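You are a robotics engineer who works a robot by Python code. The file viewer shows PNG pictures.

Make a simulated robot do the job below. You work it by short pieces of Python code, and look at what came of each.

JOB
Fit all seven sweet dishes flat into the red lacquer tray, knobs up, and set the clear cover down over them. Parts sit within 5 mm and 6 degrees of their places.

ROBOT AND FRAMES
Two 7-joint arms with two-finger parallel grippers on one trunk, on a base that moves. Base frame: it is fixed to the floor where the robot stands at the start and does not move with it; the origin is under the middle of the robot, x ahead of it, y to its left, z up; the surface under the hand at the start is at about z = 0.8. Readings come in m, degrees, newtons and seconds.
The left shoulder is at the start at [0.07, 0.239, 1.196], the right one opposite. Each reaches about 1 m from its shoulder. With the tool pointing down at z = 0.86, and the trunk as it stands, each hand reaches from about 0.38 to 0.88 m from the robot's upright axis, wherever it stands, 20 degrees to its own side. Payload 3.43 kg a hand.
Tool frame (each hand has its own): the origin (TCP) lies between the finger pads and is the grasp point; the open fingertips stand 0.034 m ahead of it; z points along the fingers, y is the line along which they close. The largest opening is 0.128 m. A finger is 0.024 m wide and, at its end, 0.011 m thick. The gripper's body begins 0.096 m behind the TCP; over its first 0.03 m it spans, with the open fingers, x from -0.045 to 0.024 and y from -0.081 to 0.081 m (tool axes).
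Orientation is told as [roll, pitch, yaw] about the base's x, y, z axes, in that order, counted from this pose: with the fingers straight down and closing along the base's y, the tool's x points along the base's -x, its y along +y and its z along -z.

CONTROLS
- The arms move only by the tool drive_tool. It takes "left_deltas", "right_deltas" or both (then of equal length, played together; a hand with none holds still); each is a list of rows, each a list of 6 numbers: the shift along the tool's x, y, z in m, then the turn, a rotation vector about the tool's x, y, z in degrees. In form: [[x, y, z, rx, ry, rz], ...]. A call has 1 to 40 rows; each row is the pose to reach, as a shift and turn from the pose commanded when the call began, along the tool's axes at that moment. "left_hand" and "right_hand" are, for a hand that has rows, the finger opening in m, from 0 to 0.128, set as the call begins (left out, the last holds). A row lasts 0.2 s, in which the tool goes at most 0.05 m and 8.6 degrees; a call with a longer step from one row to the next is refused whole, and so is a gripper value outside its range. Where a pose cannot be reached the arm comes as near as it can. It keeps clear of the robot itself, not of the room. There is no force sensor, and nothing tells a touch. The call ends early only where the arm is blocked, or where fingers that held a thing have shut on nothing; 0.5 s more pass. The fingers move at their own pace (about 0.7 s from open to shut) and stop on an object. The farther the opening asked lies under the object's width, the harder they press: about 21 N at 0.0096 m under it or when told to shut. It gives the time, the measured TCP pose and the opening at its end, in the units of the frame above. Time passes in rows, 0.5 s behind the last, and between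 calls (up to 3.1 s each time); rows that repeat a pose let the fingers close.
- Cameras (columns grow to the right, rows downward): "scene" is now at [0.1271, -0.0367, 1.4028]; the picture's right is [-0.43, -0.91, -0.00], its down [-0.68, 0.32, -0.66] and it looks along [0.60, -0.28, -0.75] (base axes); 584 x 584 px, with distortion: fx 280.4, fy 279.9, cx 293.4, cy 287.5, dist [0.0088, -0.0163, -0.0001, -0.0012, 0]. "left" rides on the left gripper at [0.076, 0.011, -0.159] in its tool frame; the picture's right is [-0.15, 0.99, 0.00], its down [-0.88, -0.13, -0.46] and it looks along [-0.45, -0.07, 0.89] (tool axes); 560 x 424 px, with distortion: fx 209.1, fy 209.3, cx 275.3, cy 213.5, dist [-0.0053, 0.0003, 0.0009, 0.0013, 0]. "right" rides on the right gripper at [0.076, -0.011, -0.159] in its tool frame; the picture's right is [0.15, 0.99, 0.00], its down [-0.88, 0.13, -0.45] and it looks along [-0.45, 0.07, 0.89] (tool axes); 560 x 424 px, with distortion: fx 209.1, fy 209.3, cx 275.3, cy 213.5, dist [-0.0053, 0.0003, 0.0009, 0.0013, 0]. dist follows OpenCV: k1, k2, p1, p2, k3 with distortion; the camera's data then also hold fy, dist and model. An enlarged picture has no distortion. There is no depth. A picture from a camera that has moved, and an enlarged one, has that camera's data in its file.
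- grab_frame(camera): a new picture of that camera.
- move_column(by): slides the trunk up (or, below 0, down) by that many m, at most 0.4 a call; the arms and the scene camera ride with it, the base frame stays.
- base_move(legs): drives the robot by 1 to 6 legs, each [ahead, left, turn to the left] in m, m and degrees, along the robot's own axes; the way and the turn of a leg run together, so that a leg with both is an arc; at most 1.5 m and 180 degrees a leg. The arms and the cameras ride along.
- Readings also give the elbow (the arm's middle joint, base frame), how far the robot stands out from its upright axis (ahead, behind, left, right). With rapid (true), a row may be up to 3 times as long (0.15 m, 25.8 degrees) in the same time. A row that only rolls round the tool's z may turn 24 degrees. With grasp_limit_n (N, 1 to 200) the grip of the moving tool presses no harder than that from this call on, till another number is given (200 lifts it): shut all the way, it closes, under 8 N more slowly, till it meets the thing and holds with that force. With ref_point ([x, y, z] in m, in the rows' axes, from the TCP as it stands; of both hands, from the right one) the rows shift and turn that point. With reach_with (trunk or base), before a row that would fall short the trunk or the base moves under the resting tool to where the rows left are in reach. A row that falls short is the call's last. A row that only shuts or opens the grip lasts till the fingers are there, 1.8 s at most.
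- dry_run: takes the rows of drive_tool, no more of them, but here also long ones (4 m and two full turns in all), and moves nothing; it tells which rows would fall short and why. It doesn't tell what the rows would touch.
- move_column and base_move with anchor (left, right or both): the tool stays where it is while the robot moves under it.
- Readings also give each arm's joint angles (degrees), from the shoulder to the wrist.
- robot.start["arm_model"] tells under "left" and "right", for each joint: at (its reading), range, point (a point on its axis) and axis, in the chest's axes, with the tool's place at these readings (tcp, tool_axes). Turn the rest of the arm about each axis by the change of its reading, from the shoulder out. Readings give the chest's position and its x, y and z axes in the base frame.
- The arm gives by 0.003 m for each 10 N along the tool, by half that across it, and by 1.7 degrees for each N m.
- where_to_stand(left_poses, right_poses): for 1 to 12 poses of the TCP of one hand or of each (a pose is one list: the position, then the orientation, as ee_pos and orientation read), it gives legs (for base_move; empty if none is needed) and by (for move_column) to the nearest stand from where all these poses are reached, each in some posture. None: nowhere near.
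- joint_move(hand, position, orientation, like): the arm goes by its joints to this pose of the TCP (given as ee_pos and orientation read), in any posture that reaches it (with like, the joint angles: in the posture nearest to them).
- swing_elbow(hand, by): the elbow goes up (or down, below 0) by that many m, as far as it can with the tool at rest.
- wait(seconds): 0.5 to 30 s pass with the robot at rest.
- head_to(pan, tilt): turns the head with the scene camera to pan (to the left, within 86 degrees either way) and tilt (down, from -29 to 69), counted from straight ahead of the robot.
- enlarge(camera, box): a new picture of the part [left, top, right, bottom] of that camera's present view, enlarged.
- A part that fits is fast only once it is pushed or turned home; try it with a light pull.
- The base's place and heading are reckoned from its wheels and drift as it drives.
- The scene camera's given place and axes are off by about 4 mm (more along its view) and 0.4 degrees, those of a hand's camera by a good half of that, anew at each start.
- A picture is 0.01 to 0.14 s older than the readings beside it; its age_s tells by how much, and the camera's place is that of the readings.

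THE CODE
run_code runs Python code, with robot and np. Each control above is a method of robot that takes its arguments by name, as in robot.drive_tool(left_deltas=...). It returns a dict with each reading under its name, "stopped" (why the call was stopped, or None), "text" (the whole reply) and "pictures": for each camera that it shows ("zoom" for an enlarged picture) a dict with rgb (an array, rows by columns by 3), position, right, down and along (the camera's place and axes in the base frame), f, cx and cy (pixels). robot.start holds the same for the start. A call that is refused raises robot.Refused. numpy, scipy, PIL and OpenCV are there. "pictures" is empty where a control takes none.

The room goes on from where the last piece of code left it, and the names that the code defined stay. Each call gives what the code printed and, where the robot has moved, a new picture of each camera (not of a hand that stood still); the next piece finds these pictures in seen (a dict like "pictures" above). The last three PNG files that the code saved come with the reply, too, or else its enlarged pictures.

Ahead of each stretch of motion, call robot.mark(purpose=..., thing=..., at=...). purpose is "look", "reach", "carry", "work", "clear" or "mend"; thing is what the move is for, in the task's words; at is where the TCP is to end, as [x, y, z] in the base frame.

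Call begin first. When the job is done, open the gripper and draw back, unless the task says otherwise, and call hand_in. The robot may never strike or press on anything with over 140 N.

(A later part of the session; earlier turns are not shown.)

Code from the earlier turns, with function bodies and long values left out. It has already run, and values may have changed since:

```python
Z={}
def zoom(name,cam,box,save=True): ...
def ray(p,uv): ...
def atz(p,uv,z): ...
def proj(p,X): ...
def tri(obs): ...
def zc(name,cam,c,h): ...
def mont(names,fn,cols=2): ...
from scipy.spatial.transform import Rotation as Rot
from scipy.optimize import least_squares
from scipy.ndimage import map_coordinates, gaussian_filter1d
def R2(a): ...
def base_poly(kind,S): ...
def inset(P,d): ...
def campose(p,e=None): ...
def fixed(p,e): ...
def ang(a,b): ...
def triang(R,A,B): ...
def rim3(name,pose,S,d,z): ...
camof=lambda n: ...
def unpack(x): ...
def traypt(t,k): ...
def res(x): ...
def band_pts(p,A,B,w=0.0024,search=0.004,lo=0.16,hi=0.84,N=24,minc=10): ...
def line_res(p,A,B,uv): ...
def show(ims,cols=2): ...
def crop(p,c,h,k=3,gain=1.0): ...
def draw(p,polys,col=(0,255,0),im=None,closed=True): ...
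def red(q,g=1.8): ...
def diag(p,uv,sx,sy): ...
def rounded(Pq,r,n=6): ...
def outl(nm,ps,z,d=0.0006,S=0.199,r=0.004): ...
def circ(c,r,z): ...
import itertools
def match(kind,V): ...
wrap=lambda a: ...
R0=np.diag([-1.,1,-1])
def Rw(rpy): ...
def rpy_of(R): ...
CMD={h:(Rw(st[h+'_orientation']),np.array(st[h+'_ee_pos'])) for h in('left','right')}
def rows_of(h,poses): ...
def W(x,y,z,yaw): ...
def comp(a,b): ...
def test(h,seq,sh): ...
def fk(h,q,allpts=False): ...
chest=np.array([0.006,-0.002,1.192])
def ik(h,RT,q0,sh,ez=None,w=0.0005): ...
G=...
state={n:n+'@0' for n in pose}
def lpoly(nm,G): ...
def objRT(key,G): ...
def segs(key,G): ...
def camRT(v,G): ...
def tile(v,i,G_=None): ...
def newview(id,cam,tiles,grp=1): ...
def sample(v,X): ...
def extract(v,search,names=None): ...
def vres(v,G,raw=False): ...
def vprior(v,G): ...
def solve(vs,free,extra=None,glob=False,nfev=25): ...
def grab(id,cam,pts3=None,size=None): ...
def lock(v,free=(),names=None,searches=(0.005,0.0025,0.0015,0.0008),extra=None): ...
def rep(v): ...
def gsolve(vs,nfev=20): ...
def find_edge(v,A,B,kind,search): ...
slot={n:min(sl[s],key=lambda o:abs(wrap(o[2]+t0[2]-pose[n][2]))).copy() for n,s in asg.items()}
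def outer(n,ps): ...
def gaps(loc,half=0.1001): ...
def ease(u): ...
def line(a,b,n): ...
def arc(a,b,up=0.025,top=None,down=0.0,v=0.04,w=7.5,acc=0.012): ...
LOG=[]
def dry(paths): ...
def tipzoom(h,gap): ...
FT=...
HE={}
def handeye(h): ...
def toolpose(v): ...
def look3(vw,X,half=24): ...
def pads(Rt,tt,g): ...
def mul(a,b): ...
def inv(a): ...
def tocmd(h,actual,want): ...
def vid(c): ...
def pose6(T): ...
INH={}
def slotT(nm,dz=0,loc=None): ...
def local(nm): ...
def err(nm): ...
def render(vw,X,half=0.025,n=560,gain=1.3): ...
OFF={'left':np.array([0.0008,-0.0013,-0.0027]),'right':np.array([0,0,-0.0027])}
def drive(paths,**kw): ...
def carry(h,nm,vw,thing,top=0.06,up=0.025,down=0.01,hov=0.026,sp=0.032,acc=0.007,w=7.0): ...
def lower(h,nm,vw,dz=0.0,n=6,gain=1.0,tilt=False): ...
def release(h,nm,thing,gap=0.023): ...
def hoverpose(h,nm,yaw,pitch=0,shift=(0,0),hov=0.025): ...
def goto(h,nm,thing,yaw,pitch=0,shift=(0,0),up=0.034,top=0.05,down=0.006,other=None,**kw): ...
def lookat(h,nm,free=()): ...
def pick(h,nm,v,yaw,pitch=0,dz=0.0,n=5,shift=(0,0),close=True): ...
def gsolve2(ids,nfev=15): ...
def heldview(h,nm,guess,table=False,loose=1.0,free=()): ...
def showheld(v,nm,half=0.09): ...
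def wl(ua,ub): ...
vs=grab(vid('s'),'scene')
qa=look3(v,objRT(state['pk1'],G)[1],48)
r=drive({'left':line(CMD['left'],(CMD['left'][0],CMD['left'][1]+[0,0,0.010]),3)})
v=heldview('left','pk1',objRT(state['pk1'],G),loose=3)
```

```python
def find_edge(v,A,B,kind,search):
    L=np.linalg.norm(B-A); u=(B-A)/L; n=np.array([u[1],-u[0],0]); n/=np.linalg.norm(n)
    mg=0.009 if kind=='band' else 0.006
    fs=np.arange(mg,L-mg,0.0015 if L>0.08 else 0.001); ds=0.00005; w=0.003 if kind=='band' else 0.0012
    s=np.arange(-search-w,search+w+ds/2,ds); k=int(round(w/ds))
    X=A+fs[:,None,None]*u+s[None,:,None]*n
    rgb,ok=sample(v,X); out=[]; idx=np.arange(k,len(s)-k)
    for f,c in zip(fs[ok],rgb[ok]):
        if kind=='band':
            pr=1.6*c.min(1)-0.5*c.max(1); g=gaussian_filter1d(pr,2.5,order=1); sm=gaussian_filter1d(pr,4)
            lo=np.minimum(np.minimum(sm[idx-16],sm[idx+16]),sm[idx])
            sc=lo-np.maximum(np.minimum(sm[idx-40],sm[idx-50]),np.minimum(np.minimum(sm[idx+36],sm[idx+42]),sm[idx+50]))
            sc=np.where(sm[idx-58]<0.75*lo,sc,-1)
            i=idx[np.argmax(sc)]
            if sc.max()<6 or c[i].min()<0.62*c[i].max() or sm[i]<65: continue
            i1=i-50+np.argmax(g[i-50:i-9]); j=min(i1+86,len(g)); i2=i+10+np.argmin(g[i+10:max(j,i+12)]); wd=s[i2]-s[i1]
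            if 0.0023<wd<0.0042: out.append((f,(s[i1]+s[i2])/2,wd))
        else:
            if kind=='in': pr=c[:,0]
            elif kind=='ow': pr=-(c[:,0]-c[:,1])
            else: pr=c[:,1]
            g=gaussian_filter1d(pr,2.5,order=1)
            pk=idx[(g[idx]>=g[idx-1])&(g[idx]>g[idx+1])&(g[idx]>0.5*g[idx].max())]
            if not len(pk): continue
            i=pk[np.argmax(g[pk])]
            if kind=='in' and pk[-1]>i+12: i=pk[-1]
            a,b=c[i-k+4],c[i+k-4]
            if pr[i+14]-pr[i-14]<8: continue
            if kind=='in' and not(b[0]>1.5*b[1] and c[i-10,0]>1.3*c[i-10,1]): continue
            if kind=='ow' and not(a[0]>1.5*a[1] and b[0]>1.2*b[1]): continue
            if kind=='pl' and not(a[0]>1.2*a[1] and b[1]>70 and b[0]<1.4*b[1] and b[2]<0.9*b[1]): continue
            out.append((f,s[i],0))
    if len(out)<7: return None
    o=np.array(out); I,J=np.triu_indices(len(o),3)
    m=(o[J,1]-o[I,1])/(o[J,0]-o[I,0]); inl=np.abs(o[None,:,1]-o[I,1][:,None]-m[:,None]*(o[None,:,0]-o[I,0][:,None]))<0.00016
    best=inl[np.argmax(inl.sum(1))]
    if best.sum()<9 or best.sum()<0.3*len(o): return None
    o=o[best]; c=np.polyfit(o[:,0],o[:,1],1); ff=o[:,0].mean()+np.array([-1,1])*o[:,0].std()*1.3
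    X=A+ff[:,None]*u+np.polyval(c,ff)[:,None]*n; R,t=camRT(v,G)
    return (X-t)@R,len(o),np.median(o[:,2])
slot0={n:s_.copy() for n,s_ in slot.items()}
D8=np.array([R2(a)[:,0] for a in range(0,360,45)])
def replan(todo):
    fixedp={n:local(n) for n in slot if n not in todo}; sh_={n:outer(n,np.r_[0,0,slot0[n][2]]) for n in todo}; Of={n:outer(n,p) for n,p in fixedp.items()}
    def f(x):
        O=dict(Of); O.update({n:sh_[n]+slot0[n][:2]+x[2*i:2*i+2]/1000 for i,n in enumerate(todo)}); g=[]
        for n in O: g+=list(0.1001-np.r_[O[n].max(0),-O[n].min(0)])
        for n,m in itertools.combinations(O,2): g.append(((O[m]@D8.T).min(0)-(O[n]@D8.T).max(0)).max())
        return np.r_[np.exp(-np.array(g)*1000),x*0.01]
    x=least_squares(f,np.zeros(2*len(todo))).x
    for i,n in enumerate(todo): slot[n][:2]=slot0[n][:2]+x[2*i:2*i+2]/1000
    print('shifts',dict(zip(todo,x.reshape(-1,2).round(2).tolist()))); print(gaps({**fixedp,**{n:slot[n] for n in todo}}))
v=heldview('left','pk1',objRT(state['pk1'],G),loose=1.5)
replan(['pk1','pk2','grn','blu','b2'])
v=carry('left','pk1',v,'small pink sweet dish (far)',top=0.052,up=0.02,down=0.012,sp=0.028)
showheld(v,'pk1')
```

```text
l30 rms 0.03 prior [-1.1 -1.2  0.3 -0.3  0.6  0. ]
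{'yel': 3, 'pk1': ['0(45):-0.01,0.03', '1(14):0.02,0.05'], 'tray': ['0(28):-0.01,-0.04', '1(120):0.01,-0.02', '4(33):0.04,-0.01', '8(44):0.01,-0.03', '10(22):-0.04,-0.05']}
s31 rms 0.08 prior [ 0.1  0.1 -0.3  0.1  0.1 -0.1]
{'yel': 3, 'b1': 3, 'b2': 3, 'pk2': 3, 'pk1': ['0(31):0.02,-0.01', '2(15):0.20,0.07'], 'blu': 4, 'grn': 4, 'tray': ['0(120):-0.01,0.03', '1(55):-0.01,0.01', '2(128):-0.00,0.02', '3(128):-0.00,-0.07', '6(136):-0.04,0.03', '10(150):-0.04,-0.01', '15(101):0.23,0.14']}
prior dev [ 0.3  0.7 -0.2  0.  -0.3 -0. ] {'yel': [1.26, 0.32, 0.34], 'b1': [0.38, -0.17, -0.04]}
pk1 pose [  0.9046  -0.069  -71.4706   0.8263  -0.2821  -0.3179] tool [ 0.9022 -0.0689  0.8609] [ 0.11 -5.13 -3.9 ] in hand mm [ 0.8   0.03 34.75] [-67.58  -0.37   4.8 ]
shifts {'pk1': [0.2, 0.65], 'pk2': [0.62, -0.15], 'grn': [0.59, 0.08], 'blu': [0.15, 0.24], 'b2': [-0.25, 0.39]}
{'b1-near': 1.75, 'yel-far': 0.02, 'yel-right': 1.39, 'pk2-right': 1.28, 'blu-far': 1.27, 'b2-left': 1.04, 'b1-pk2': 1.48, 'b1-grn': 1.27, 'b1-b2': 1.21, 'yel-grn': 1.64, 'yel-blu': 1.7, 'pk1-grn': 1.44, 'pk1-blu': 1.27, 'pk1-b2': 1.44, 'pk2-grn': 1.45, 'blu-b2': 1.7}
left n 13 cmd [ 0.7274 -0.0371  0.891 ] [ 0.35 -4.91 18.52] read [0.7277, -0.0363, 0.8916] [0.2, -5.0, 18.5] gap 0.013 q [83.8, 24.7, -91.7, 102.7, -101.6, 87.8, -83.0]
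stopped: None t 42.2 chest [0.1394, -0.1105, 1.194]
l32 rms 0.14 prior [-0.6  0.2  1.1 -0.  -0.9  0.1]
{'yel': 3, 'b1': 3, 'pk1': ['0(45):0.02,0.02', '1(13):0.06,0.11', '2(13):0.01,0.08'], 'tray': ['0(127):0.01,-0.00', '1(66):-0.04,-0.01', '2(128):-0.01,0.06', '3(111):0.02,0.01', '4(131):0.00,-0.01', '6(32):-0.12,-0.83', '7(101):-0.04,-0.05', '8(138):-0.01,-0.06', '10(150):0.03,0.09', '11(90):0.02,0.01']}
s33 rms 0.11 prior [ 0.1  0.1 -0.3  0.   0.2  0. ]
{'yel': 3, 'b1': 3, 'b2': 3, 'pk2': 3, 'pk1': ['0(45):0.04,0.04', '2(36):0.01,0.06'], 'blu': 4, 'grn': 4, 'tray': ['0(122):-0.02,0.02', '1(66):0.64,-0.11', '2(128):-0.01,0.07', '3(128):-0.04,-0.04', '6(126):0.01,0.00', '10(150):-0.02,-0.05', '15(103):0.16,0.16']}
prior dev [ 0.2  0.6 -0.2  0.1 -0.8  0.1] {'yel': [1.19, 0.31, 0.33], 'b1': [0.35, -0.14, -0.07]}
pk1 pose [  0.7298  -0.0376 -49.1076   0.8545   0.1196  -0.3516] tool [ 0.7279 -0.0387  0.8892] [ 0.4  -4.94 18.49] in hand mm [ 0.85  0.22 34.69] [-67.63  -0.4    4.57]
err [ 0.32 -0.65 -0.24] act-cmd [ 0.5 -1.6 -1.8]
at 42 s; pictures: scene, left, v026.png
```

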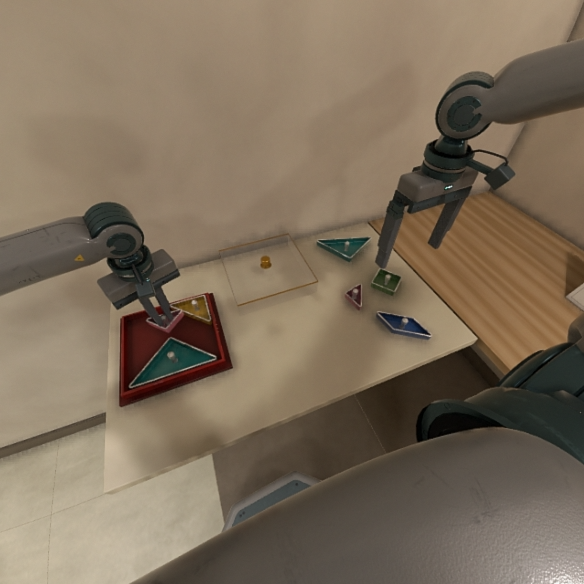

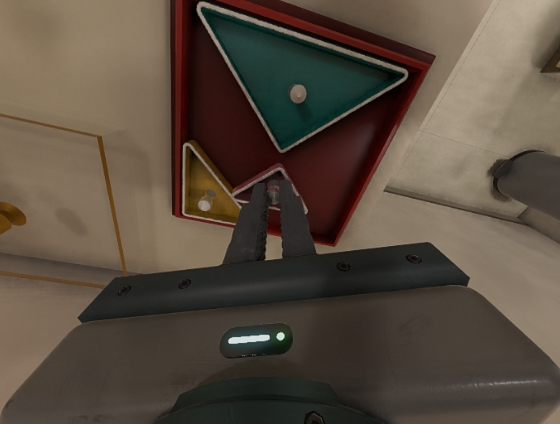

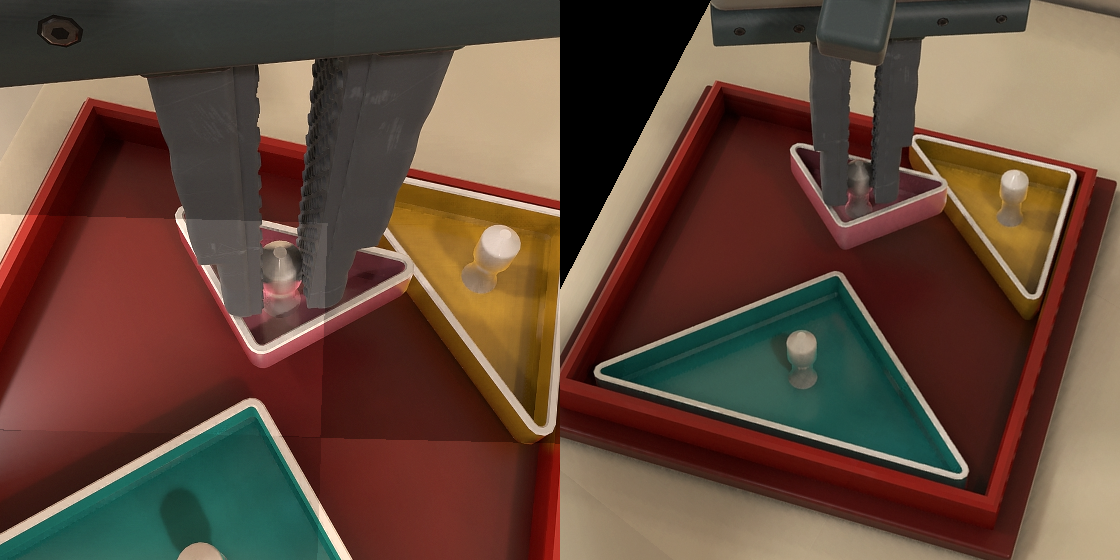

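```python
v=lower('left','pk1',v,dz=-0.0003,gain=0.8); showheld(v,'pk1')
```

```text
left n 6 cmd [ 0.7272 -0.0365  0.8635] [ 0.35 -4.91 18.76] read [0.7279, -0.0375, 0.8649] [0.3, -5.0, 18.9] gap 0.013 q [81.7, 24.4, -92.9, 101.8, -103.8, 86.3, -82.8]
stopped: None t 43.6 chest [0.138, -0.1118, 1.1937]
l34 rms 0.04 prior [-0.9 -1.6  0.1  0.3 -0.4  0.5]
{'yel': 3, 'b1': 3, 'pk1': ['0(45):-0.03,0.02', '1(13):0.02,0.04', '2(14):0.08,-0.03'], 'tray': ['0(122):0.00,0.00', '1(29):-0.02,-0.06', '2(123):-0.06,-0.01', '3(93):0.01,0.01', '4(126):0.01,0.02', '7(84):-0.04,-0.04', '8(134):0.01,-0.02', '10(112):0.07,0.10', '11(75):0.01,-0.00']}
s35 rms 0.12 prior [ 0.3  0.3 -0.3 -0.   0.3 -0.1]
{'yel': 3, 'b1': 3, 'b2': 3, 'pk2': 3, 'pk1': ['0(45):0.03,0.13', '2(36):-0.03,0.02'], 'blu': 4, 'grn': 4, 'tray': ['0(122):-0.06,-0.02', '1(60):0.67,-0.02', '2(128):-0.00,0.08', '3(127):0.06,-0.05', '6(127):0.00,0.01', '10(150):-0.03,-0.03', '15(109):0.27,0.12']}
prior dev [ 0.  -0.1  0.2 -0.3 -0.2  0.1] {'yel': [1.19, 0.31, 0.34], 'b1': [0.32, -0.14, -0.05]}
pk1 pose [  0.7295  -0.0373 -48.6931   0.828    0.2067  -0.3611] tool [ 0.7276 -0.0384  0.8627] [ 0.42 -4.92 18.97] in hand mm [ 0.86  0.2  34.74] [-67.7   -0.34   4.51]
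err [ 0.01 -0.41  0.18] dz 0.60 act-cmd [ 0.4 -1.9 -0.9]
at 44 s; pictures: scene, left, v027.png
```

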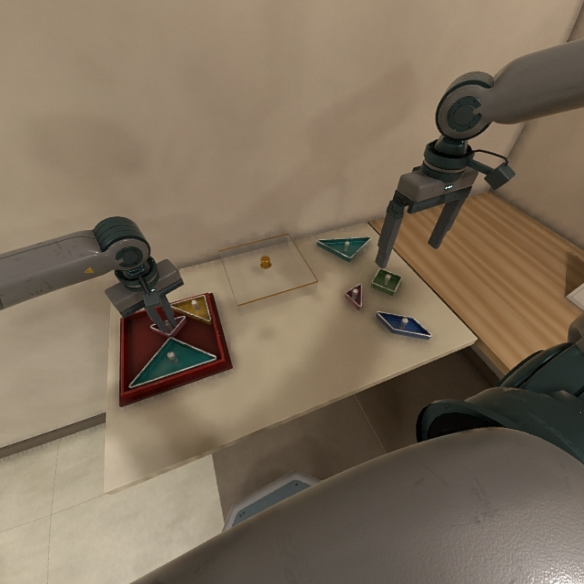

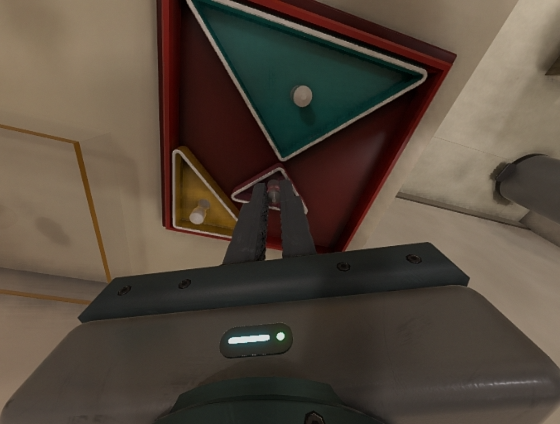

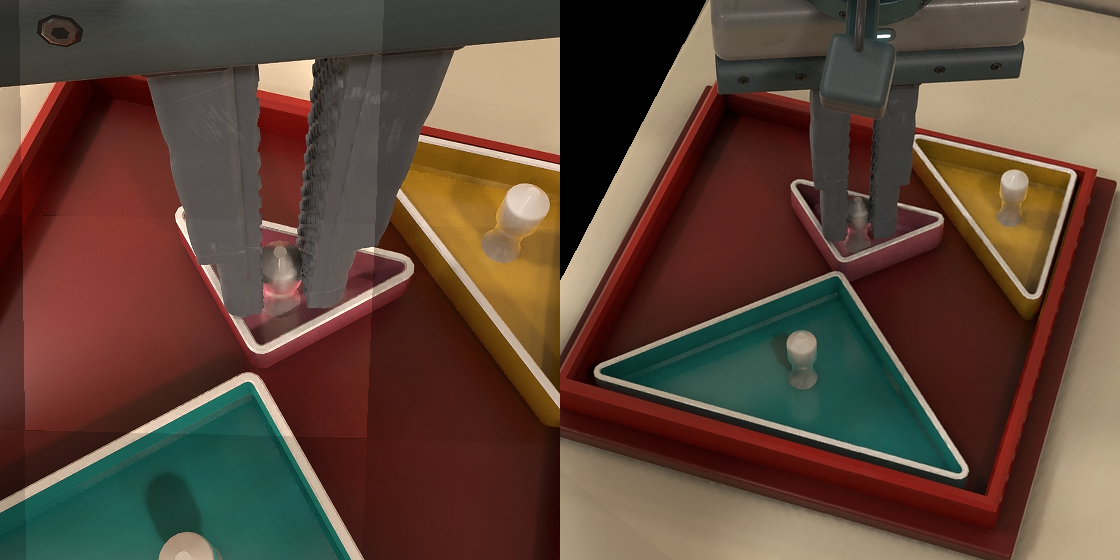

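```python
sh=(0.134,-0.110); qr=np.array(LOG[-1]['right_joint angles']); print(qr,fk('right',qr)[1]+chest+[*sh,0],LOG[-1]['right_ee_pos'])
for ez in(-0.06,-0.1,-0.14):
    q,e=ik('right',W(*G['blu@0'][:2],0.905,-32),np.array([20,75,-10,133,88,-95,80.]),sh,ez,1e-5)
    pth=[fk('right',qr+(q-qr)*u) for u in np.linspace(0,1,9)]
    print(ez,q.round(0),e); print(np.array([np.r_[p[1]+chest+[*sh,0],rpy_of(p[0])] for p in pth]).round(3))
park=W(0.68,0.30,1.0,0)
pl=arc(CMD['left'],park,up=0.03,top=0.985,down=0,v=0.045,acc=0.01); print(np.array([p[1] for p in pl]))
```

```text
[-10.7 123.2   3.2 127.9 112.2 -63.8  36.8] [ 0.5465 -0.5464  1.0474] [0.549, -0.5474, 1.045]
-0.06 [ -6.  82.   1. 135.  81. -92.  76.] 5.586701708967928e-08
[[  0.546  -0.546   1.047  -0.067  -0.239   0.019]
 [  0.536  -0.555   1.03    0.071   0.493  -3.582]
 [  0.527  -0.563   1.012   0.075   1.006  -7.241]
 [  0.519  -0.568   0.994  -0.005   1.296 -10.989]
 [  0.513  -0.571   0.976  -0.118   1.369 -14.856]
 [  0.507  -0.572   0.958  -0.215   1.242 -18.866]
 [  0.503  -0.571   0.94   -0.251   0.943 -23.045]
 [  0.499  -0.568   0.922  -0.189   0.513 -27.416]
 [  0.497  -0.563   0.905  -0.      0.    -32.   ]]
-0.1 [ -4.  76.   4. 135.  80. -99.  75.] 3.3606651437047655e-08
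[[  0.546  -0.546   1.047  -0.067  -0.239   0.019]
 [  0.535  -0.556   1.03    0.152   0.601  -3.33 ]
 [  0.526  -0.563   1.013   0.192   1.165  -6.785]
 [  0.518  -0.569   0.994   0.117   1.456 -10.394]
 [  0.511  -0.572   0.976  -0.01    1.493 -14.199]
 [  0.506  -0.573   0.958  -0.129   1.31  -18.234]
 [  0.502  -0.572   0.939  -0.19    0.958 -22.531]
 [  0.499  -0.568   0.922  -0.155   0.497 -27.113]
 [  0.497  -0.563   0.905  -0.      0.    -32.   ]]
-0.14 [  -3.   70.    7.  135.   79. -106.   73.] 2.3465175261075597e-08
[[  0.546  -0.546   1.047  -0.067  -0.239   0.019]
 [  0.534  -0.556   1.031   0.214   0.678  -3.062]
 [  0.524  -0.564   1.013   0.275   1.254  -6.3  ]
 [  0.516  -0.57    0.995   0.194   1.508  -9.763]
 [  0.51   -0.574   0.976   0.051   1.48  -13.506]
 [  0.505  -0.575   0.958  -0.086   1.229 -17.575]
 [  0.501  -0.573   0.94   -0.159   0.835 -22.001]
 [  0.499  -0.569   0.922  -0.134   0.391 -26.807]
 [  0.497  -0.563   0.905  -0.      0.    -32.   ]]
[[ 0.7272 -0.0365  0.869 ]
 [ 0.7272 -0.0365  0.8835]
 [ 0.7269 -0.0346  0.9069]
 [ 0.7244 -0.0164  0.9336]
 [ 0.7196  0.0179  0.955 ]
 [ 0.7142  0.0559  0.969 ]
 [ 0.7087  0.0951  0.979 ]
 [ 0.7031  0.1349  0.9864]
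 [ 0.6975  0.1751  0.9918]
 [ 0.6921  0.2137  0.9956]
 [ 0.6877  0.2453  0.9979]
 [ 0.6842  0.2698  0.9991]
 [ 0.6818  0.287   0.9997]
 [ 0.6804  0.2971  1.    ]
 [ 0.68    0.3     1.    ]]
at 44 s; pictures: none, as the robot has not moved
```

```python
release('left','pk1','small pink sweet dish (far)',gap=0.024)
pr=line(CMD['right'],W(0.529,-0.554,0.99,-11),len(pl))
d=dry({'left':pl,'right':pr}); assert d=='every row is in reach',d
robot.mark(purpose='clear',thing='small pink sweet dish (far); right hand starts for the blue dish',at=[0.68,0.30,1.0])
r=drive({'left':pl,'right':pr},right_hand=0.025)
def survey(cams,free):
    vv=[grab(vid(c),c) for c in cams]; fr=[state[n] for n in free]; K0={k:G[k].copy() for k in fr}
    for se in(0.004,0.002,0.001):
        for w in vv: extract(w,se); w['obs']=[o for o in w['obs'] if o[3]>=15]
        solve(vv,[w['id'] for w in vv]+fr,lambda H:np.concatenate([(H[k]-K0[k])/[.001,.001,1] for k in fr]))
    for w in vv: d=rep(w); print({k:len(x) for k,x in d.items()})
    print({n:err(n).tolist() for n in free if n!='tray'},G[state['tray']]); return vv
vv=survey(['scene','left','right'],['b1','yel','pk1'])
show([render(vv[0],objRT('tray',G)[1],0.14,gain=1.1)['rgb']],1)
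```

```text
left n 1 cmd [ 0.7272 -0.0365  0.8635] [ 0.35 -4.91 18.76] read [0.7276, -0.0365, 0.865] [0.4, -4.7, 18.8] gap 0.0237 q [81.6, 24.5, -92.8, 101.7, -103.8, 86.1, -83.0]
stopped: None t 44.2 chest [0.1376, -0.1117, 1.1937]
left n 15 cmd [0.68 0.3  1.  ] [-0.  0. -0.] read [0.6809, 0.2998, 0.9995] [0.0, -0.1, 0.0] gap 0.0243 q [91.7, 65.7, -85.6, 108.9, -87.6, 95.2, -136.7]
right n 15 cmd [ 0.529 -0.554  0.99 ] [  0.   0. -11.] read [0.5283, -0.5529, 0.9899] [0.0, 0.1, -10.9] gap 0.0252 q [-13.3, 121.4, -3.0, 131.7, 103.5, -57.2, 51.7]
stopped: None t 48.4 chest [0.1368, -0.1108, 1.1955]
s36 rms 0.11 prior [ 0.1 -0.  -0.3  0.   0.1  0. ]
{'yel': 3, 'b1': 3, 'b2': 3, 'pk2': 3, 'pk1': 3, 'blu': 4, 'grn': 4, 'tray': 7}
l37 rms 0.09 prior [ 0.2 -1.9 -0.4  0.6 -0.3 -0.5]
{'yel': 3, 'b1': 3, 'pk1': 3, 'tray': 7}
r38 rms 0.25 prior [ 0.5  1.  -0.3  0.6  0.6  1. ]
{'yel': 3, 'b1': 2, 'pk2': 1, 'pk1': 2, 'blu': 4, 'grn': 2, 'tray': 4}
{'b1': [0.33, -0.17, -0.08], 'yel': [1.19, 0.25, 0.29], 'pk1': [0.93, -1.45, 0.09]} [ 0.7002 -0.0356 -3.872 ]
at 48 s; pictures: scene, right, left, v028.png
```

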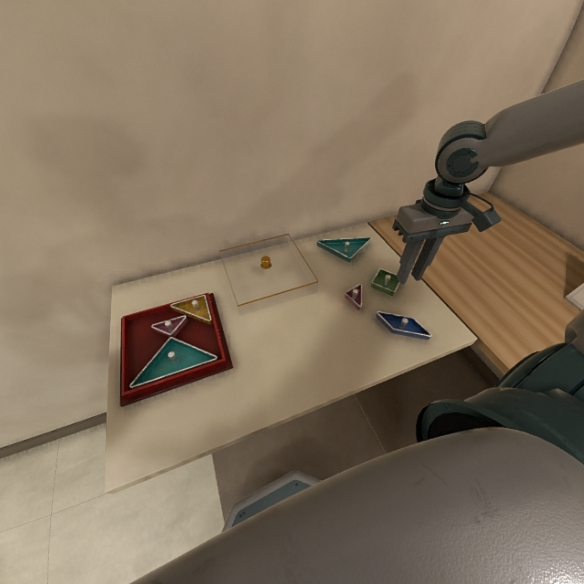

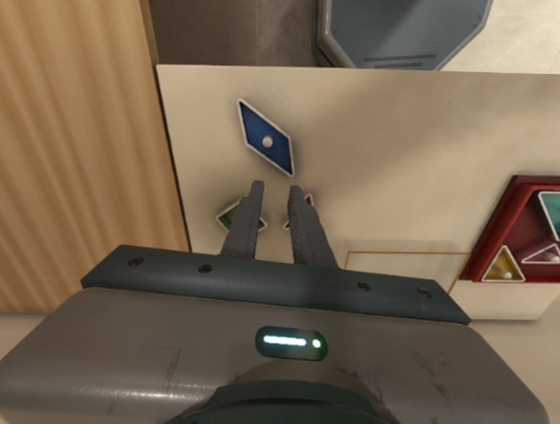

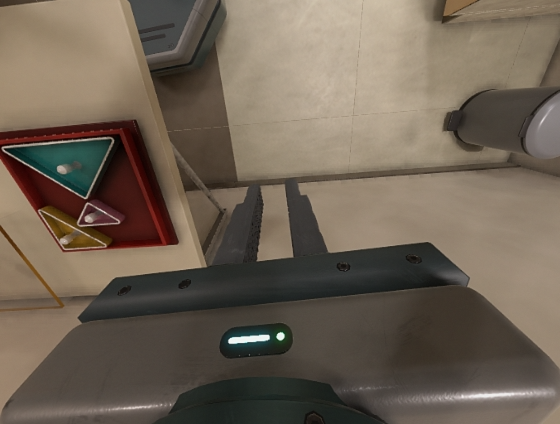

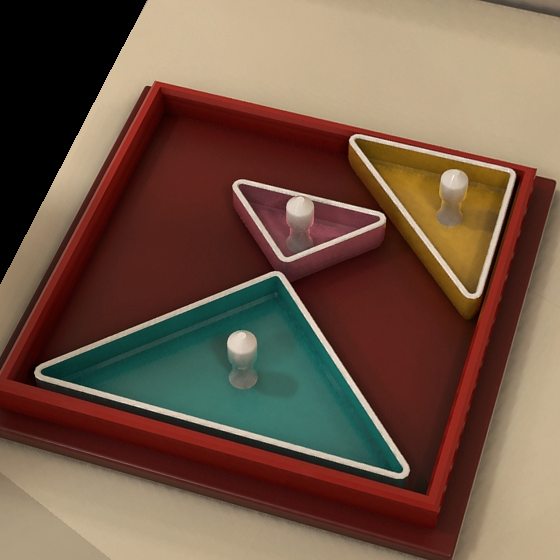

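```python
replan(['pk2','grn','blu','b2'])
qr=np.array(r['right_joint angles']); tgtp=[*map(float,G['blu@0'][:2]),0.888]
q,e=ik('right',W(*tgtp,-34),np.array([-4,75,4,135,80,-97,76.]),sh,-0.11,1e-5); print(q,e)
pth=[fk('right',qr+(q-qr)*u) for u in np.linspace(0,1,7)]; print(np.array([np.r_[p[1]+chest+[*sh,0],rpy_of(p[0])] for p in pth]).round(3))
robot.mark(purpose='reach',thing='blue sweet dish',at=[tgtp[0],tgtp[1],0.847])
r=robot.joint_move(hand='right',position=tgtp,orientation=[0,0,-34],like=[float(x) for x in q]); print(r['text'])
CMD['right']=W(*tgtp,-34)
v=lookat('right','blu')
tzr=crop(tipzoom('right',0.025),(280,210),200,2,1.3); show([tzr['rgb']],1)
```

```text
shifts {'pk2': [0.41, -0.23], 'grn': [0.39, -0.15], 'blu': [0.65, 0.33], 'b2': [0.28, 0.18]}
{'b1-near': 1.62, 'yel-far': 0.11, 'yel-right': 1.37, 'pk2-right': 1.19, 'blu-far': 0.78, 'b2-left': 1.24, 'b1-pk2': 1.45, 'b1-grn': 1.3, 'b1-b2': 1.41, 'pk1-grn': 1.36, 'pk1-blu': 0.78, 'pk1-b2': 2.55, 'yel-grn': 1.62, 'yel-blu': 1.47, 'pk2-grn': 1.36, 'blu-b2': 1.47}
[ -5.625   74.9877   2.9215 134.1583  77.4433 -98.3839  76.1353] 6.776313089833642e-10
[[  0.528  -0.553   0.991  -0.072  -0.265 -11.059]
 [  0.518  -0.56    0.975   0.142   0.493 -13.849]
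 [  0.511  -0.565   0.958   0.181   0.818 -16.955]
 [  0.505  -0.568   0.94    0.131   0.802 -20.47 ]
 [  0.501  -0.569   0.923   0.06    0.566 -24.461]
 [  0.499  -0.567   0.905   0.014   0.249 -28.968]
 [  0.497  -0.563   0.888   0.      0.    -34.   ]]
clock: 51.1
left_ee_pos: [0.6808, 0.2994, 0.9997]
left_orientation: [0.0, -0.1, 0.0]
left_finger_gap: 0.0243
left_joint angles: [91.8, 65.7, -85.5, 108.9, -87.6, 95.3, -136.7]
left_elbow: [0.4105, 0.505, 1.2034]
right_ee_pos: [0.4965, -0.5633, 0.8883]
right_orientation: [0.2, 0.1, -33.9]
right_finger_gap: 0.0252
right_joint angles: [-6.5, 76.3, 3.0, 134.4, 77.7, -96.8, 76.5]
right_elbow: [0.2249, -0.7671, 1.0936]
trunk travel left (down, up): [-0.675, 0.265]
robot x, y, heading: [0.1323, -0.1124, 0.1]
stands out: [0.6, 0.299, 0.691, 0.74]
chest position: [0.1381, -0.109, 1.1945]
chest axes: [[1.0, 0.0006, -0.0027], [-0.0006, 1.0, 0.0002], [0.0027, -0.0002, 1.0]]
head pan, tilt: [-25.2, 48.1]
r39 rms 0.05 prior [ 0.9  0.6 -0.4  0.3 -0.1  0.4]
['0(22):-0.05,-0.13', '1(47):-0.01,0.09', '2(49):-0.02,-0.03', '3(47):0.03,0.02'] {'pk2': 3, 'blu': 4, 'grn': 1}
tip-knob mm [ 0.   1.8 37. ] [  0.04   0.18 -33.82] act-cmd [0.1 1.7 0.5]
at 51 s; pictures: scene, right, v029.png
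```

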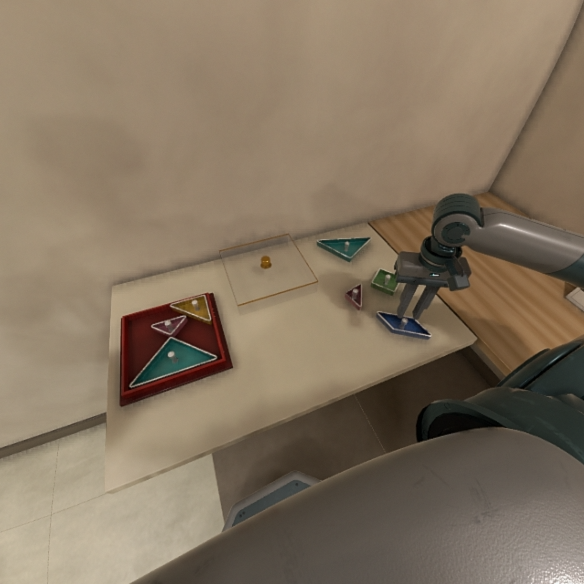

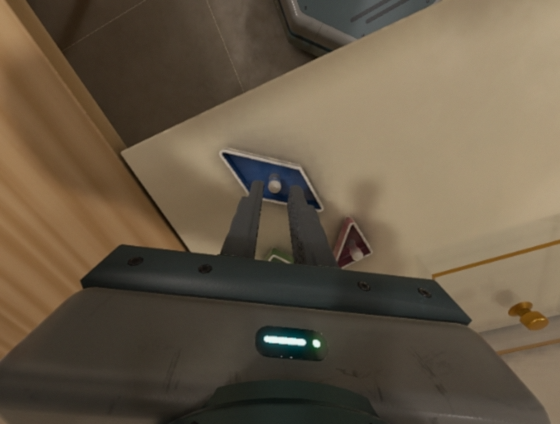

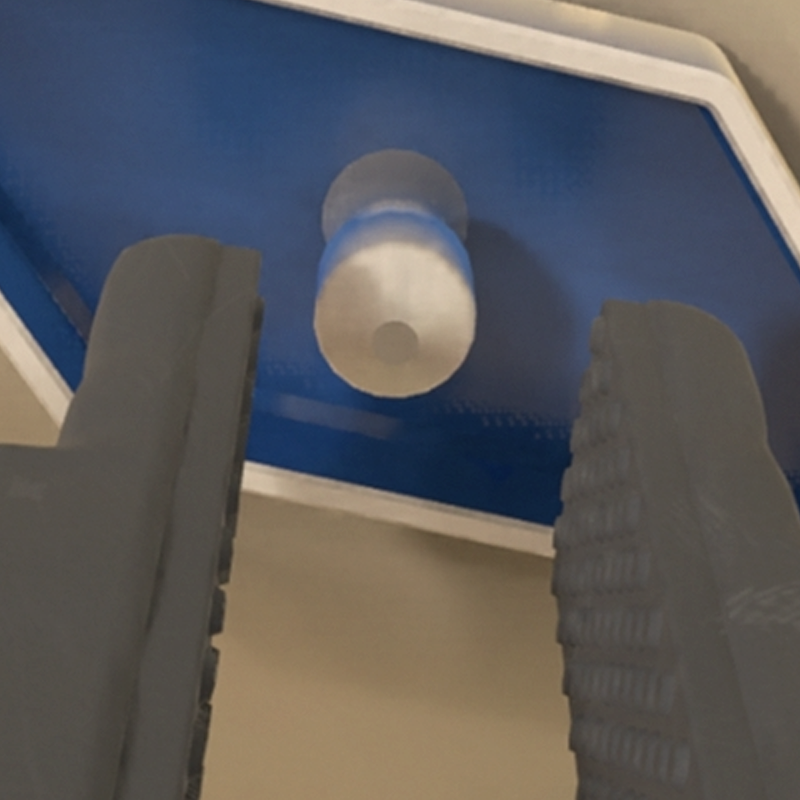

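```python
FT['right']+=[(tzr,(262,249),1,-1,.0252),(tzr,(605,298),1,1,.0252)]
handeye('right'); T=toolpose(v); print(((T[1]+T[0][:,2]*0.034-objRT(state['blu'],G)[1])*1000).round(1),(T[1]-CMD['right'][1])*1000)
assert -0.164<HE['right'][1][2]<-0.159
v=pick('right','blu',v,-34,dz=-0.008,n=5); print((toolpose(v)[1]-CMD['right'][1])*1000)
def plancarry(h,nm,vw,top,up,down,hov=0.026,sp=0.032,acc=0.007):
    act=toolpose(vw); want=mul(slotT(nm,hov),inv(INH[nm])); b=(want[0]@act[0].T@CMD[h][0],want[1]+CMD[h][1]-act[1])
    pth=arc(CMD[h],b,up=up,top=CMD[h][1][2]+top,down=down,v=sp,acc=acc,w=7.0); print(dry({h:pth}))
    print(np.array([np.r_[p[1][:2],p[1][2]-CMD[h][1][2],rpy_of(p[0])[2]] for p in pth]))
plancarry('right','blu',v,0.078,0.03,0.03,sp=0.04)
show([render(v,objRT(state['blu'],G)[1],0.08)['rgb']],1)
```

```text
right [  77.5754  -11.9701 -161.9919    0.7199   11.7883   -1.6209] [ 0.1  0.6 -0.7 -0.5  0.4 -0.5 -0.6  0.3  0.7  0.4  0.1 -0.3  0.7 -0.4 -0.9  1.4]
[ 0.8  1.3 34.6] [ 0.9192  1.249  -1.9393]
corr mm [ -0.9  -1.2 -42.6]
right n 5 cmd [ 0.496  -0.5643  0.8454] [ -0.04  -0.18 -34.18] read [0.4964, -0.5641, 0.8466] [-0.1, -0.1, -33.9] gap 0.0252 q [-9.0, 73.6, -0.3, 132.7, 71.3, -93.9, 74.8]
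stopped: None t 52.6 chest [0.138, -0.1089, 1.1945]
right n 2 cmd [ 0.496  -0.5643  0.8454] [ -0.04  -0.18 -34.18] read [0.4965, -0.5642, 0.8466] [-0.1, -0.1, -33.9] gap 0.013 q [-9.0, 73.6, -0.4, 132.7, 71.4, -93.9, 74.8]
stopped: None t 53.4 chest [0.138, -0.109, 1.1945]
r40 rms 0.04 prior [-0.4  0.6  0.7  0.3 -0.2  0.1]
{'pk2': 2, 'blu': ['0(17):-0.02,-0.05', '1(47):-0.08,0.09', '2(49):-0.02,-0.02', '3(47):-0.04,0.05']}
prior dev [-0.1 -0.1  0.  -0.2 -0.2  0.3] {'yel': [1.19, 0.25, 0.29], 'b1': [0.33, -0.17, -0.08], 'pk1': [0.93, -1.45, 0.09]}
blu pose [ 0.4964 -0.5636 51.2748  0.8174 -0.0373  0.0518] tool [ 0.4969 -0.5636  0.8436] [ -0.13  -0.03 -33.9 ] in hand mm [ 0.39 -0.25 26.21] [85.18  0.07  0.05]
[ 0.9543  0.7076 -1.7705]
every row is in reach
[[  0.496   -0.5643   0.0041 -34.1779]
 [  0.496   -0.5643   0.0151 -34.1779]
 [  0.4962  -0.5639   0.0328 -34.1503]
 [  0.505   -0.5465   0.0468 -33.0471]
 [  0.5188  -0.5196   0.0554 -31.3347]
 [  0.536   -0.486    0.062  -29.1994]
 [  0.5537  -0.4514   0.0669 -27.0035]
 [  0.5714  -0.4168   0.0705 -24.8003]
 [  0.5891  -0.382    0.0733 -22.5931]
 [  0.6069  -0.3473   0.0755 -20.3836]
 [  0.6247  -0.3125   0.0772 -18.1727]
 [  0.6425  -0.2777   0.0784 -15.9607]
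 [  0.6603  -0.2429   0.0792 -13.7482]
 [  0.6781  -0.2081   0.0795 -11.5354]
 [  0.6959  -0.1732   0.0795  -9.3224]
 [  0.7137  -0.1384   0.079   -7.1096]
 [  0.7315  -0.1036   0.0779  -4.8976]
 [  0.7474  -0.0725   0.0762  -2.917 ]
 [  0.7608  -0.0462   0.0739  -1.2491]
 [  0.7717  -0.025    0.0706   0.1003]
 [  0.7763  -0.0159   0.059    0.6751]
 [  0.7763  -0.0159   0.0458   0.6751]
 [  0.7763  -0.0159   0.0382   0.6751]
 [  0.7763  -0.0159   0.036    0.6751]]
at 53 s; pictures: scene, right, v030.png
```

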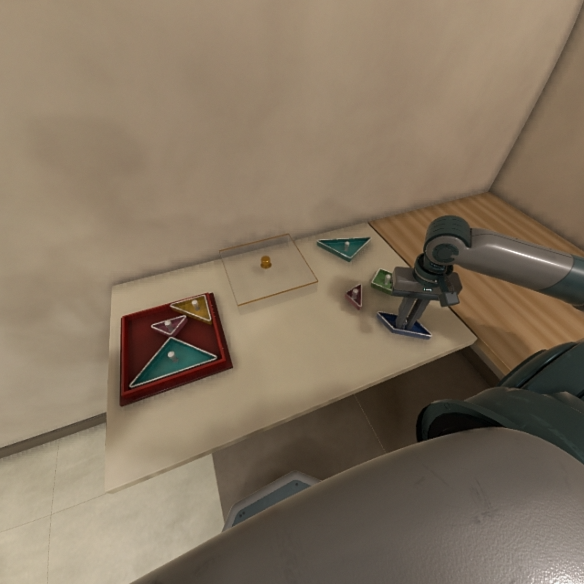

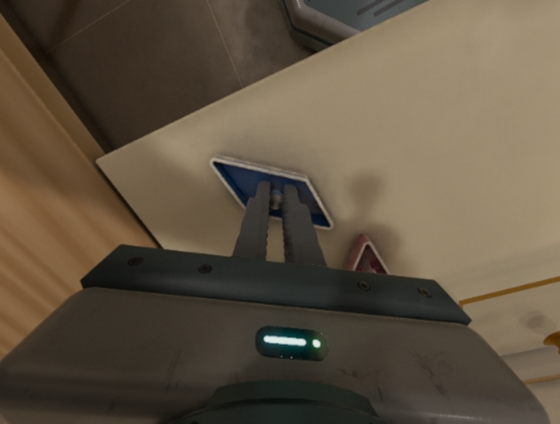

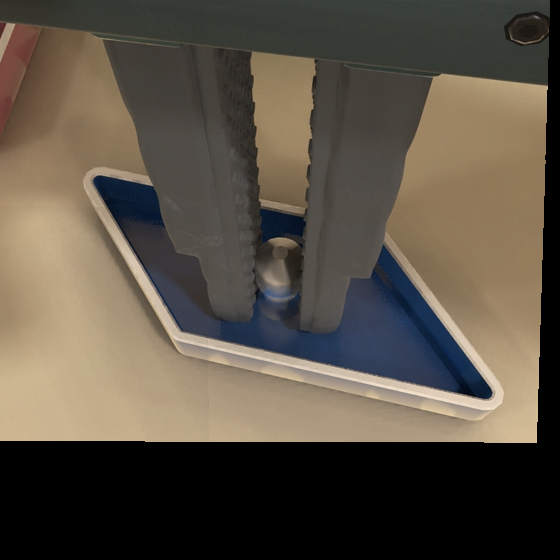

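```python
def heldview(h,nm,guess,table=False,loose=1.0,free=()):
    id=vid(h); key=nm+'@h'+id; G[key]=pose6(guess); g0=G[key].copy(); state[nm]=key
    v=grab(id,h)
    if table:
        g0[3:]=[G['zrim'][0],0,0]; G[key]=g0.copy(); ex=lambda H:(H[key]-g0)/[.005,.005,5,.0002,.15,.15]
    else:
        prev=INH[nm]
        def rel(H):
            R,t=camRT(v,H); Rm,tm=HE[h]; Rt=R@Rm.T; return (Rt,t-Rt@tm)
        G[key]=pose6(mul(rel(G),prev))
        def ex(H):
            I=mul(inv(rel(H)),objRT(key,H)); return np.r_[(I[1]-prev[1])/0.0003,Rot.from_matrix(I[0]@prev[0].T).as_rotvec(degrees=True)/[0.2,0.3,0.5]]/loose
    for se in(0.005,0.0025,0.0015,0.0008):
        extract(v,se if table else min(se,0.002)); v['obs']=[o for o in v['obs'] if o[3]>=13]; solve([v],[id,key],ex)
    vv=[v]
    if not table:
        vv+=[grab(vid(c),c) for c in('left','scene')]
        fr=[k for k in state.values() if '@t' in k]; K0={k:G[k].copy() for k in fr}
        for se in(0.002,0.0015,0.001):
            for w in vv: extract(w,se); w['obs']=[o for o in w['obs'] if o[3]>=15]
            solve(vv,[w['id'] for w in vv]+[key]+fr,lambda H:np.concatenate([ex(H)]+[(H[k]-K0[k])/[.0003,.0003,.3] for k in fr]))
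    T=objRT(key,G); tp=toolpose(v); INH[nm]=mul(inv(tp),T); v['scene']=vv[-1]; v['all']=vv
    for w in vv:
        d=rep(w); print({k:(x if k in(nm,) else len(x)) for k,x in d.items()})
    print('prior dev',ex(G).round(1),{n:err(n).tolist() for n in state if '@t' in state[n]})
    print(nm,'pose',G[key],'tool',tp[1],rpy_of(tp[0]).round(2),'in hand mm',(INH[nm][1]*1000).round(2),pose6(mul((R0,np.zeros(3)),INH[nm]))[[2,4,5]].round(2))
    return v
_newview=newview
def newview(id,cam,tiles,grp=1):
    v=_newview(id,cam,tiles,grp)
    if cam=='left': G[id]=G['l37'].copy()
    return v
v=carry('right','blu',v,'blue sweet dish',top=0.076,up=0.03,down=0.028,sp=0.036)
showheld(v,'blu')
```

```text
right n 25 cmd [ 0.7763 -0.0159  0.8813] [ 0.02 -0.2   0.68] read [0.7759, -0.0158, 0.8809] [0.0, -0.1, 0.5] gap 0.013 q [76.7, 0.7, -80.5, 71.8, 74.1, -94.3, 68.8]
stopped: None t 59.5 chest [0.1395, -0.1083, 1.1947]
r41 rms 0.24 prior [-1.2 -1.7  0.2 -0.1 -0.5 -0.2]
{'yel': 3, 'b1': 2, 'pk1': 3, 'blu': ['0(19):0.07,-0.02', '1(47):-0.03,0.02', '2(51):-0.02,-0.02', '3(46):-0.00,0.06'], 'tray': 9}
l42 rms 0.08 prior [-0.  -1.6  0.2  0.9  0.1 -0.5]
{'yel': 3, 'b1': 3, 'pk1': 3, 'blu': ['0(35):-0.05,-0.04', '1(47):-0.05,-0.03', '2(51):0.03,0.06', '3(28):0.01,-0.01'], 'tray': 7}
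s43 rms 0.13 prior [ 0.1  0.  -0.2  0.1  0.2  0. ]
{'yel': 3, 'b1': 3, 'pk1': 3, 'blu': ['0(17):-0.11,0.05', '1(47):0.01,0.12', '2(48):-0.03,0.03', '3(44):-0.00,-0.21'], 'tray': 7}
prior dev [ 0.1 -0.3  0.3 -0.2 -0.1  0.1] {'yel': [1.23, 0.24, 0.28], 'b1': [0.38, -0.15, -0.06], 'pk1': [0.88, -1.41, 0.15]}
blu pose [ 0.7749 -0.0171 85.8701  0.852   0.057  -0.0534] tool [ 0.7753 -0.0167  0.8783] [-0.05 -0.07  0.73] in hand mm [ 0.43 -0.35 26.31] [85.14  0.11  0.01]
err [-1.84 -1.73 -0.26] act-cmd [-1.  -0.8 -3. ]
at 59 s; pictures: scene, right, v031.png
```

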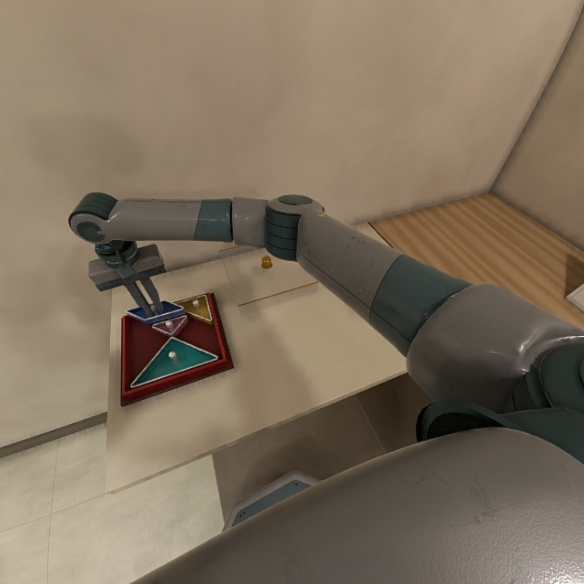

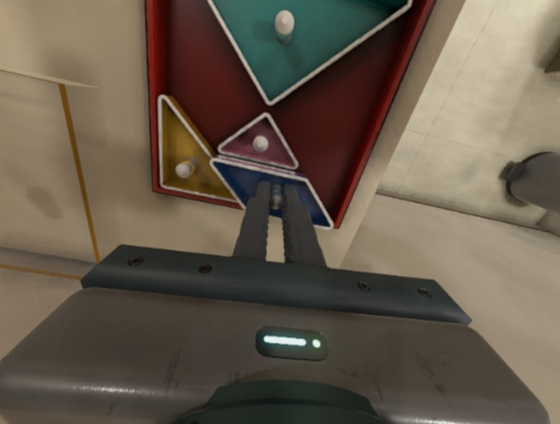

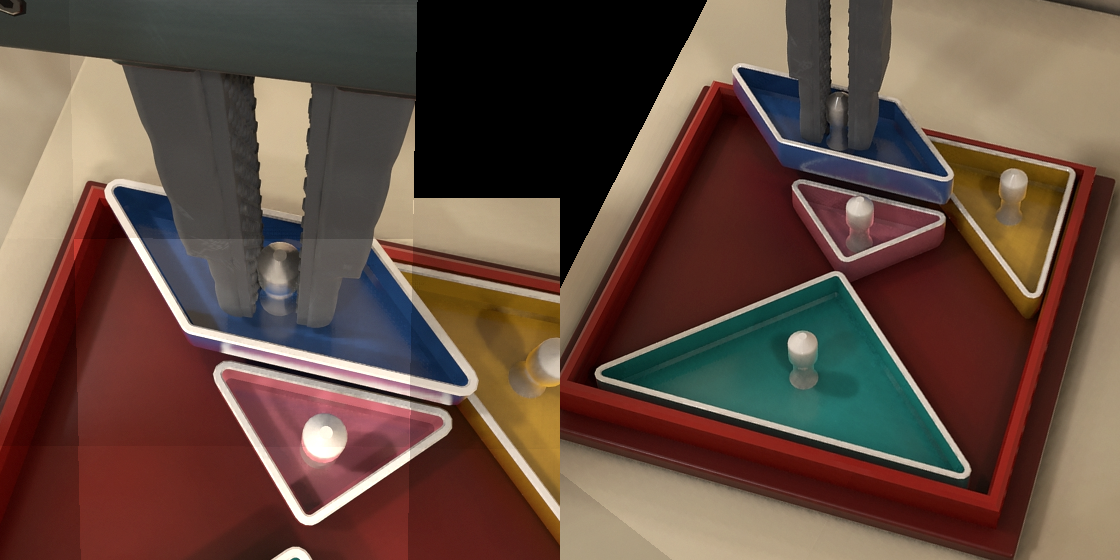

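```python
v=lower('right','blu',v,dz=-0.0005,gain=0.82,n=8); showheld(v,'blu')
```

```text
right n 8 cmd [ 0.7779 -0.0146  0.8562] [ 0.02 -0.2   0.93] read [0.7771, -0.0145, 0.8571] [0.0, -0.1, 0.6] gap 0.013 q [74.9, 0.2, -81.3, 70.2, 72.6, -92.5, 67.7]
stopped: None t 61.5 chest [0.1395, -0.1083, 1.1947]
r44 rms 0.20 prior [-1.6 -2.   0.4  0.4  0.3 -0.4]
{'yel': 3, 'b1': 2, 'pk1': 3, 'blu': ['0(18):0.05,0.03', '1(47):-0.02,0.03', '2(50):0.01,-0.01', '3(47):0.00,0.05'], 'tray': 9}
l45 rms 0.09 prior [-0.1 -1.6 -0.1  0.7  0.1 -0.4]
{'yel': 3, 'b1': 3, 'pk1': 3, 'blu': ['0(39):-0.05,-0.04', '1(47):-0.04,-0.04', '2(51):0.01,0.01', '3(29):-0.04,-0.00'], 'tray': 7}
s46 rms 0.13 prior [ 0.   0.3 -0.1 -0.1  0.1 -0.1]
{'yel': 3, 'b1': 3, 'b2': 2, 'pk1': 3, 'blu': ['0(25):-0.06,-0.07', '1(47):0.03,0.10', '2(49):-0.01,-0.04', '3(47):-0.06,-0.06'], 'tray': 7}
prior dev [-0.1 -0.1  0.  -0.2 -0.  -0. ] {'yel': [1.22, 0.23, 0.28], 'b1': [0.39, -0.16, -0.06], 'pk1': [0.87, -1.41, 0.13]}
blu pose [ 0.7771 -0.0162 85.8965  0.828   0.122  -0.0674] tool [ 0.7775 -0.0158  0.8543] [-0.02 -0.08  0.74] in hand mm [ 0.4  -0.37 26.31] [85.15  0.15  0.01]
err [ 0.24 -0.62 -0.23] dz 0.60 act-cmd [-0.5 -1.1 -1.9]
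at 61 s; pictures: scene, right, v032.png
```

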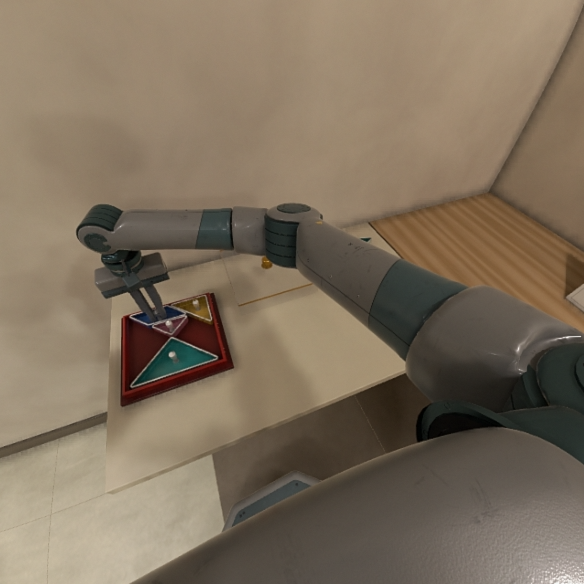

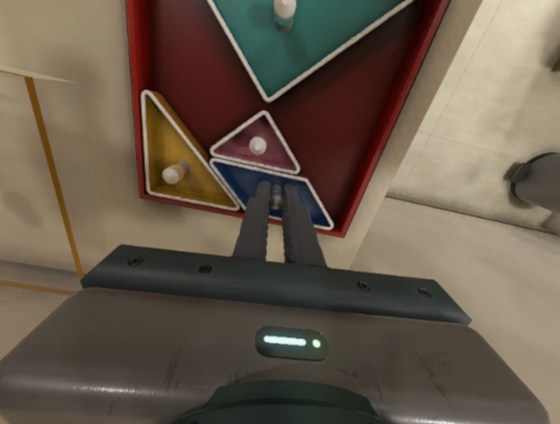

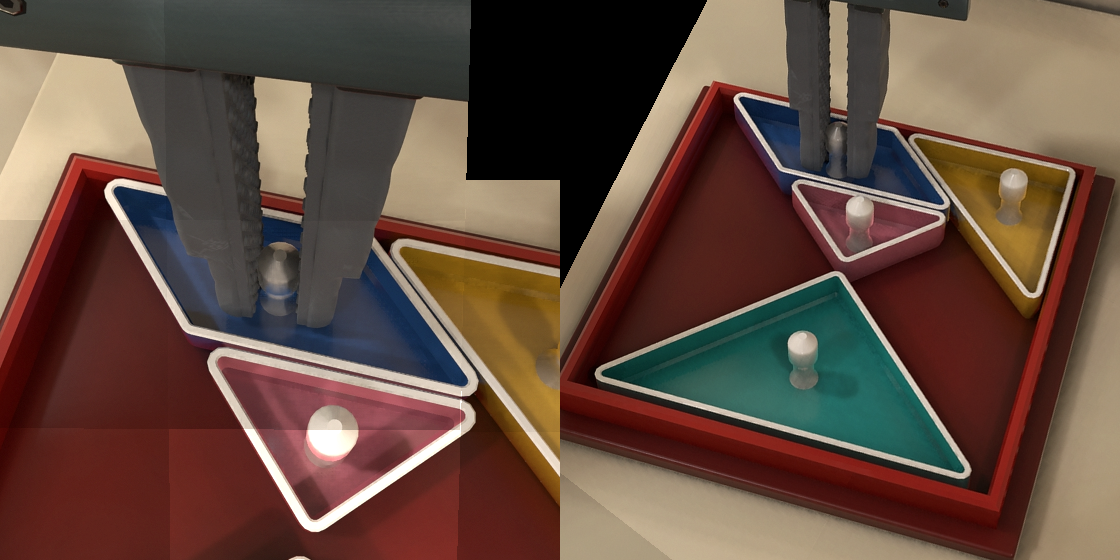

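```python
Fc=fixed(Z['s_cover'],G['s0']); X,rr_=tri([(Fc,np.array((142,434.))),(fixed(Z['l_f1'],G['l0']),np.array((466,197.)))]); print(X,rr_)
C=atz(Fc,[(142,434),(544,326),(382,113),(28,192)],X[2]); cc=C.mean(0); print(C,cc)
kz=least_squares(lambda z:proj(Fc,[cc[0],cc[1],z[0]])[0]-[272,221],[0.87]); print('knob top',kz.x,kz.fun)
assert kz.x[0]<0.882
OFF['right']=np.array([0.0003,0.0,-0.002])
release('right','blu','blue sweet dish',gap=0.026)
goto('right','b2','large teal sweet dish (far)',-30,up=0.032,top=0.088,down=0.01)
v=lookat('right','b2')
vv=survey(['scene','left'],['b1','yel','pk1','blu']); replan(['pk2','grn','b2'])
show([render(v,objRT(state['b2'],G)[1],0.1)['rgb']],1)
```

```text
[ 0.7054 -0.2038  0.8459] [array([-2.2,  1.5]), array([-6.7,  2.1])]
[[ 0.7059 -0.2052  0.8459]
 [ 0.6925 -0.4269  0.8459]
 [ 0.9118 -0.4401  0.8459]
 [ 0.9264 -0.2188  0.8459]] [ 0.8091 -0.3227  0.8459]
knob top [0.8694] [ 1.115 -0.044]
right n 1 cmd [ 0.7779 -0.0146  0.8562] [ 0.02 -0.2   0.93] read [0.7788, -0.0157, 0.8561] [-0.1, -0.2, 1.1] gap 0.026 q [75.0, 0.1, -81.3, 69.9, 72.6, -92.5, 67.1]
stopped: None t 62.0 chest [0.1394, -0.1083, 1.1947]
right n 22 cmd [ 0.8072 -0.5951  0.8784] [ -0.2   0.1 -30. ] read [0.8075, -0.5955, 0.8781] [-0.2, 0.0, -29.8] gap 0.026 q [72.0, 53.2, -71.4, 74.0, 78.5, -90.9, 48.8]
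stopped: None t 67.3 chest [0.1395, -0.1103, 1.1966]
r47 rms 0.20 prior [-0.4  0.9  0.1  0.4  1.3 -1.1]
['0(59):0.39,0.63', '1(67):0.02,0.06', '2(51):0.34,0.04'] {'b2': 3, 'grn': 2}
tip-knob mm [-0.3  0.6 24.8] [ -0.25   0.22 -29.81] act-cmd [ 0.2  0.6 -2.2]
s48 rms 0.09 prior [ 0.2 -0.  -0.3  0.1  0.2  0. ]
{'yel': 3, 'b1': 3, 'b2': 3, 'pk2': 3, 'pk1': 3, 'blu': 4, 'grn': 4, 'tray': 7}
l49 rms 0.09 prior [-0.5 -1.4  0.6  0.1  0.2  0. ]
{'yel': 3, 'b1': 3, 'pk1': 3, 'blu': 4, 'tray': 7}
{'b1': [0.36, -0.16, -0.07], 'yel': [1.17, 0.2, 0.25], 'pk1': [0.88, -1.45, 0.05], 'blu': [0.11, -0.82, -0.23]} [ 0.7002 -0.0356 -3.872 ]
shifts {'pk2': [0.4, -0.24], 'grn': [0.4, -0.18], 'b2': [0.67, 0.03]}
{'b1-near': 1.68, 'yel-far': 0.15, 'yel-right': 1.36, 'blu-far': 0.41, 'pk2-right': 1.18, 'b2-left': 1.39, 'b1-pk2': 1.42, 'b1-grn': 1.31, 'b1-b2': 1.57, 'pk1-blu': 0.7, 'pk1-grn': 1.35, 'pk1-b2': 2.16, 'yel-blu': 0.89, 'yel-grn': 1.6, 'blu-b2': 1.75, 'pk2-grn': 1.36}
at 67 s; pictures: scene, right, v033.png
```

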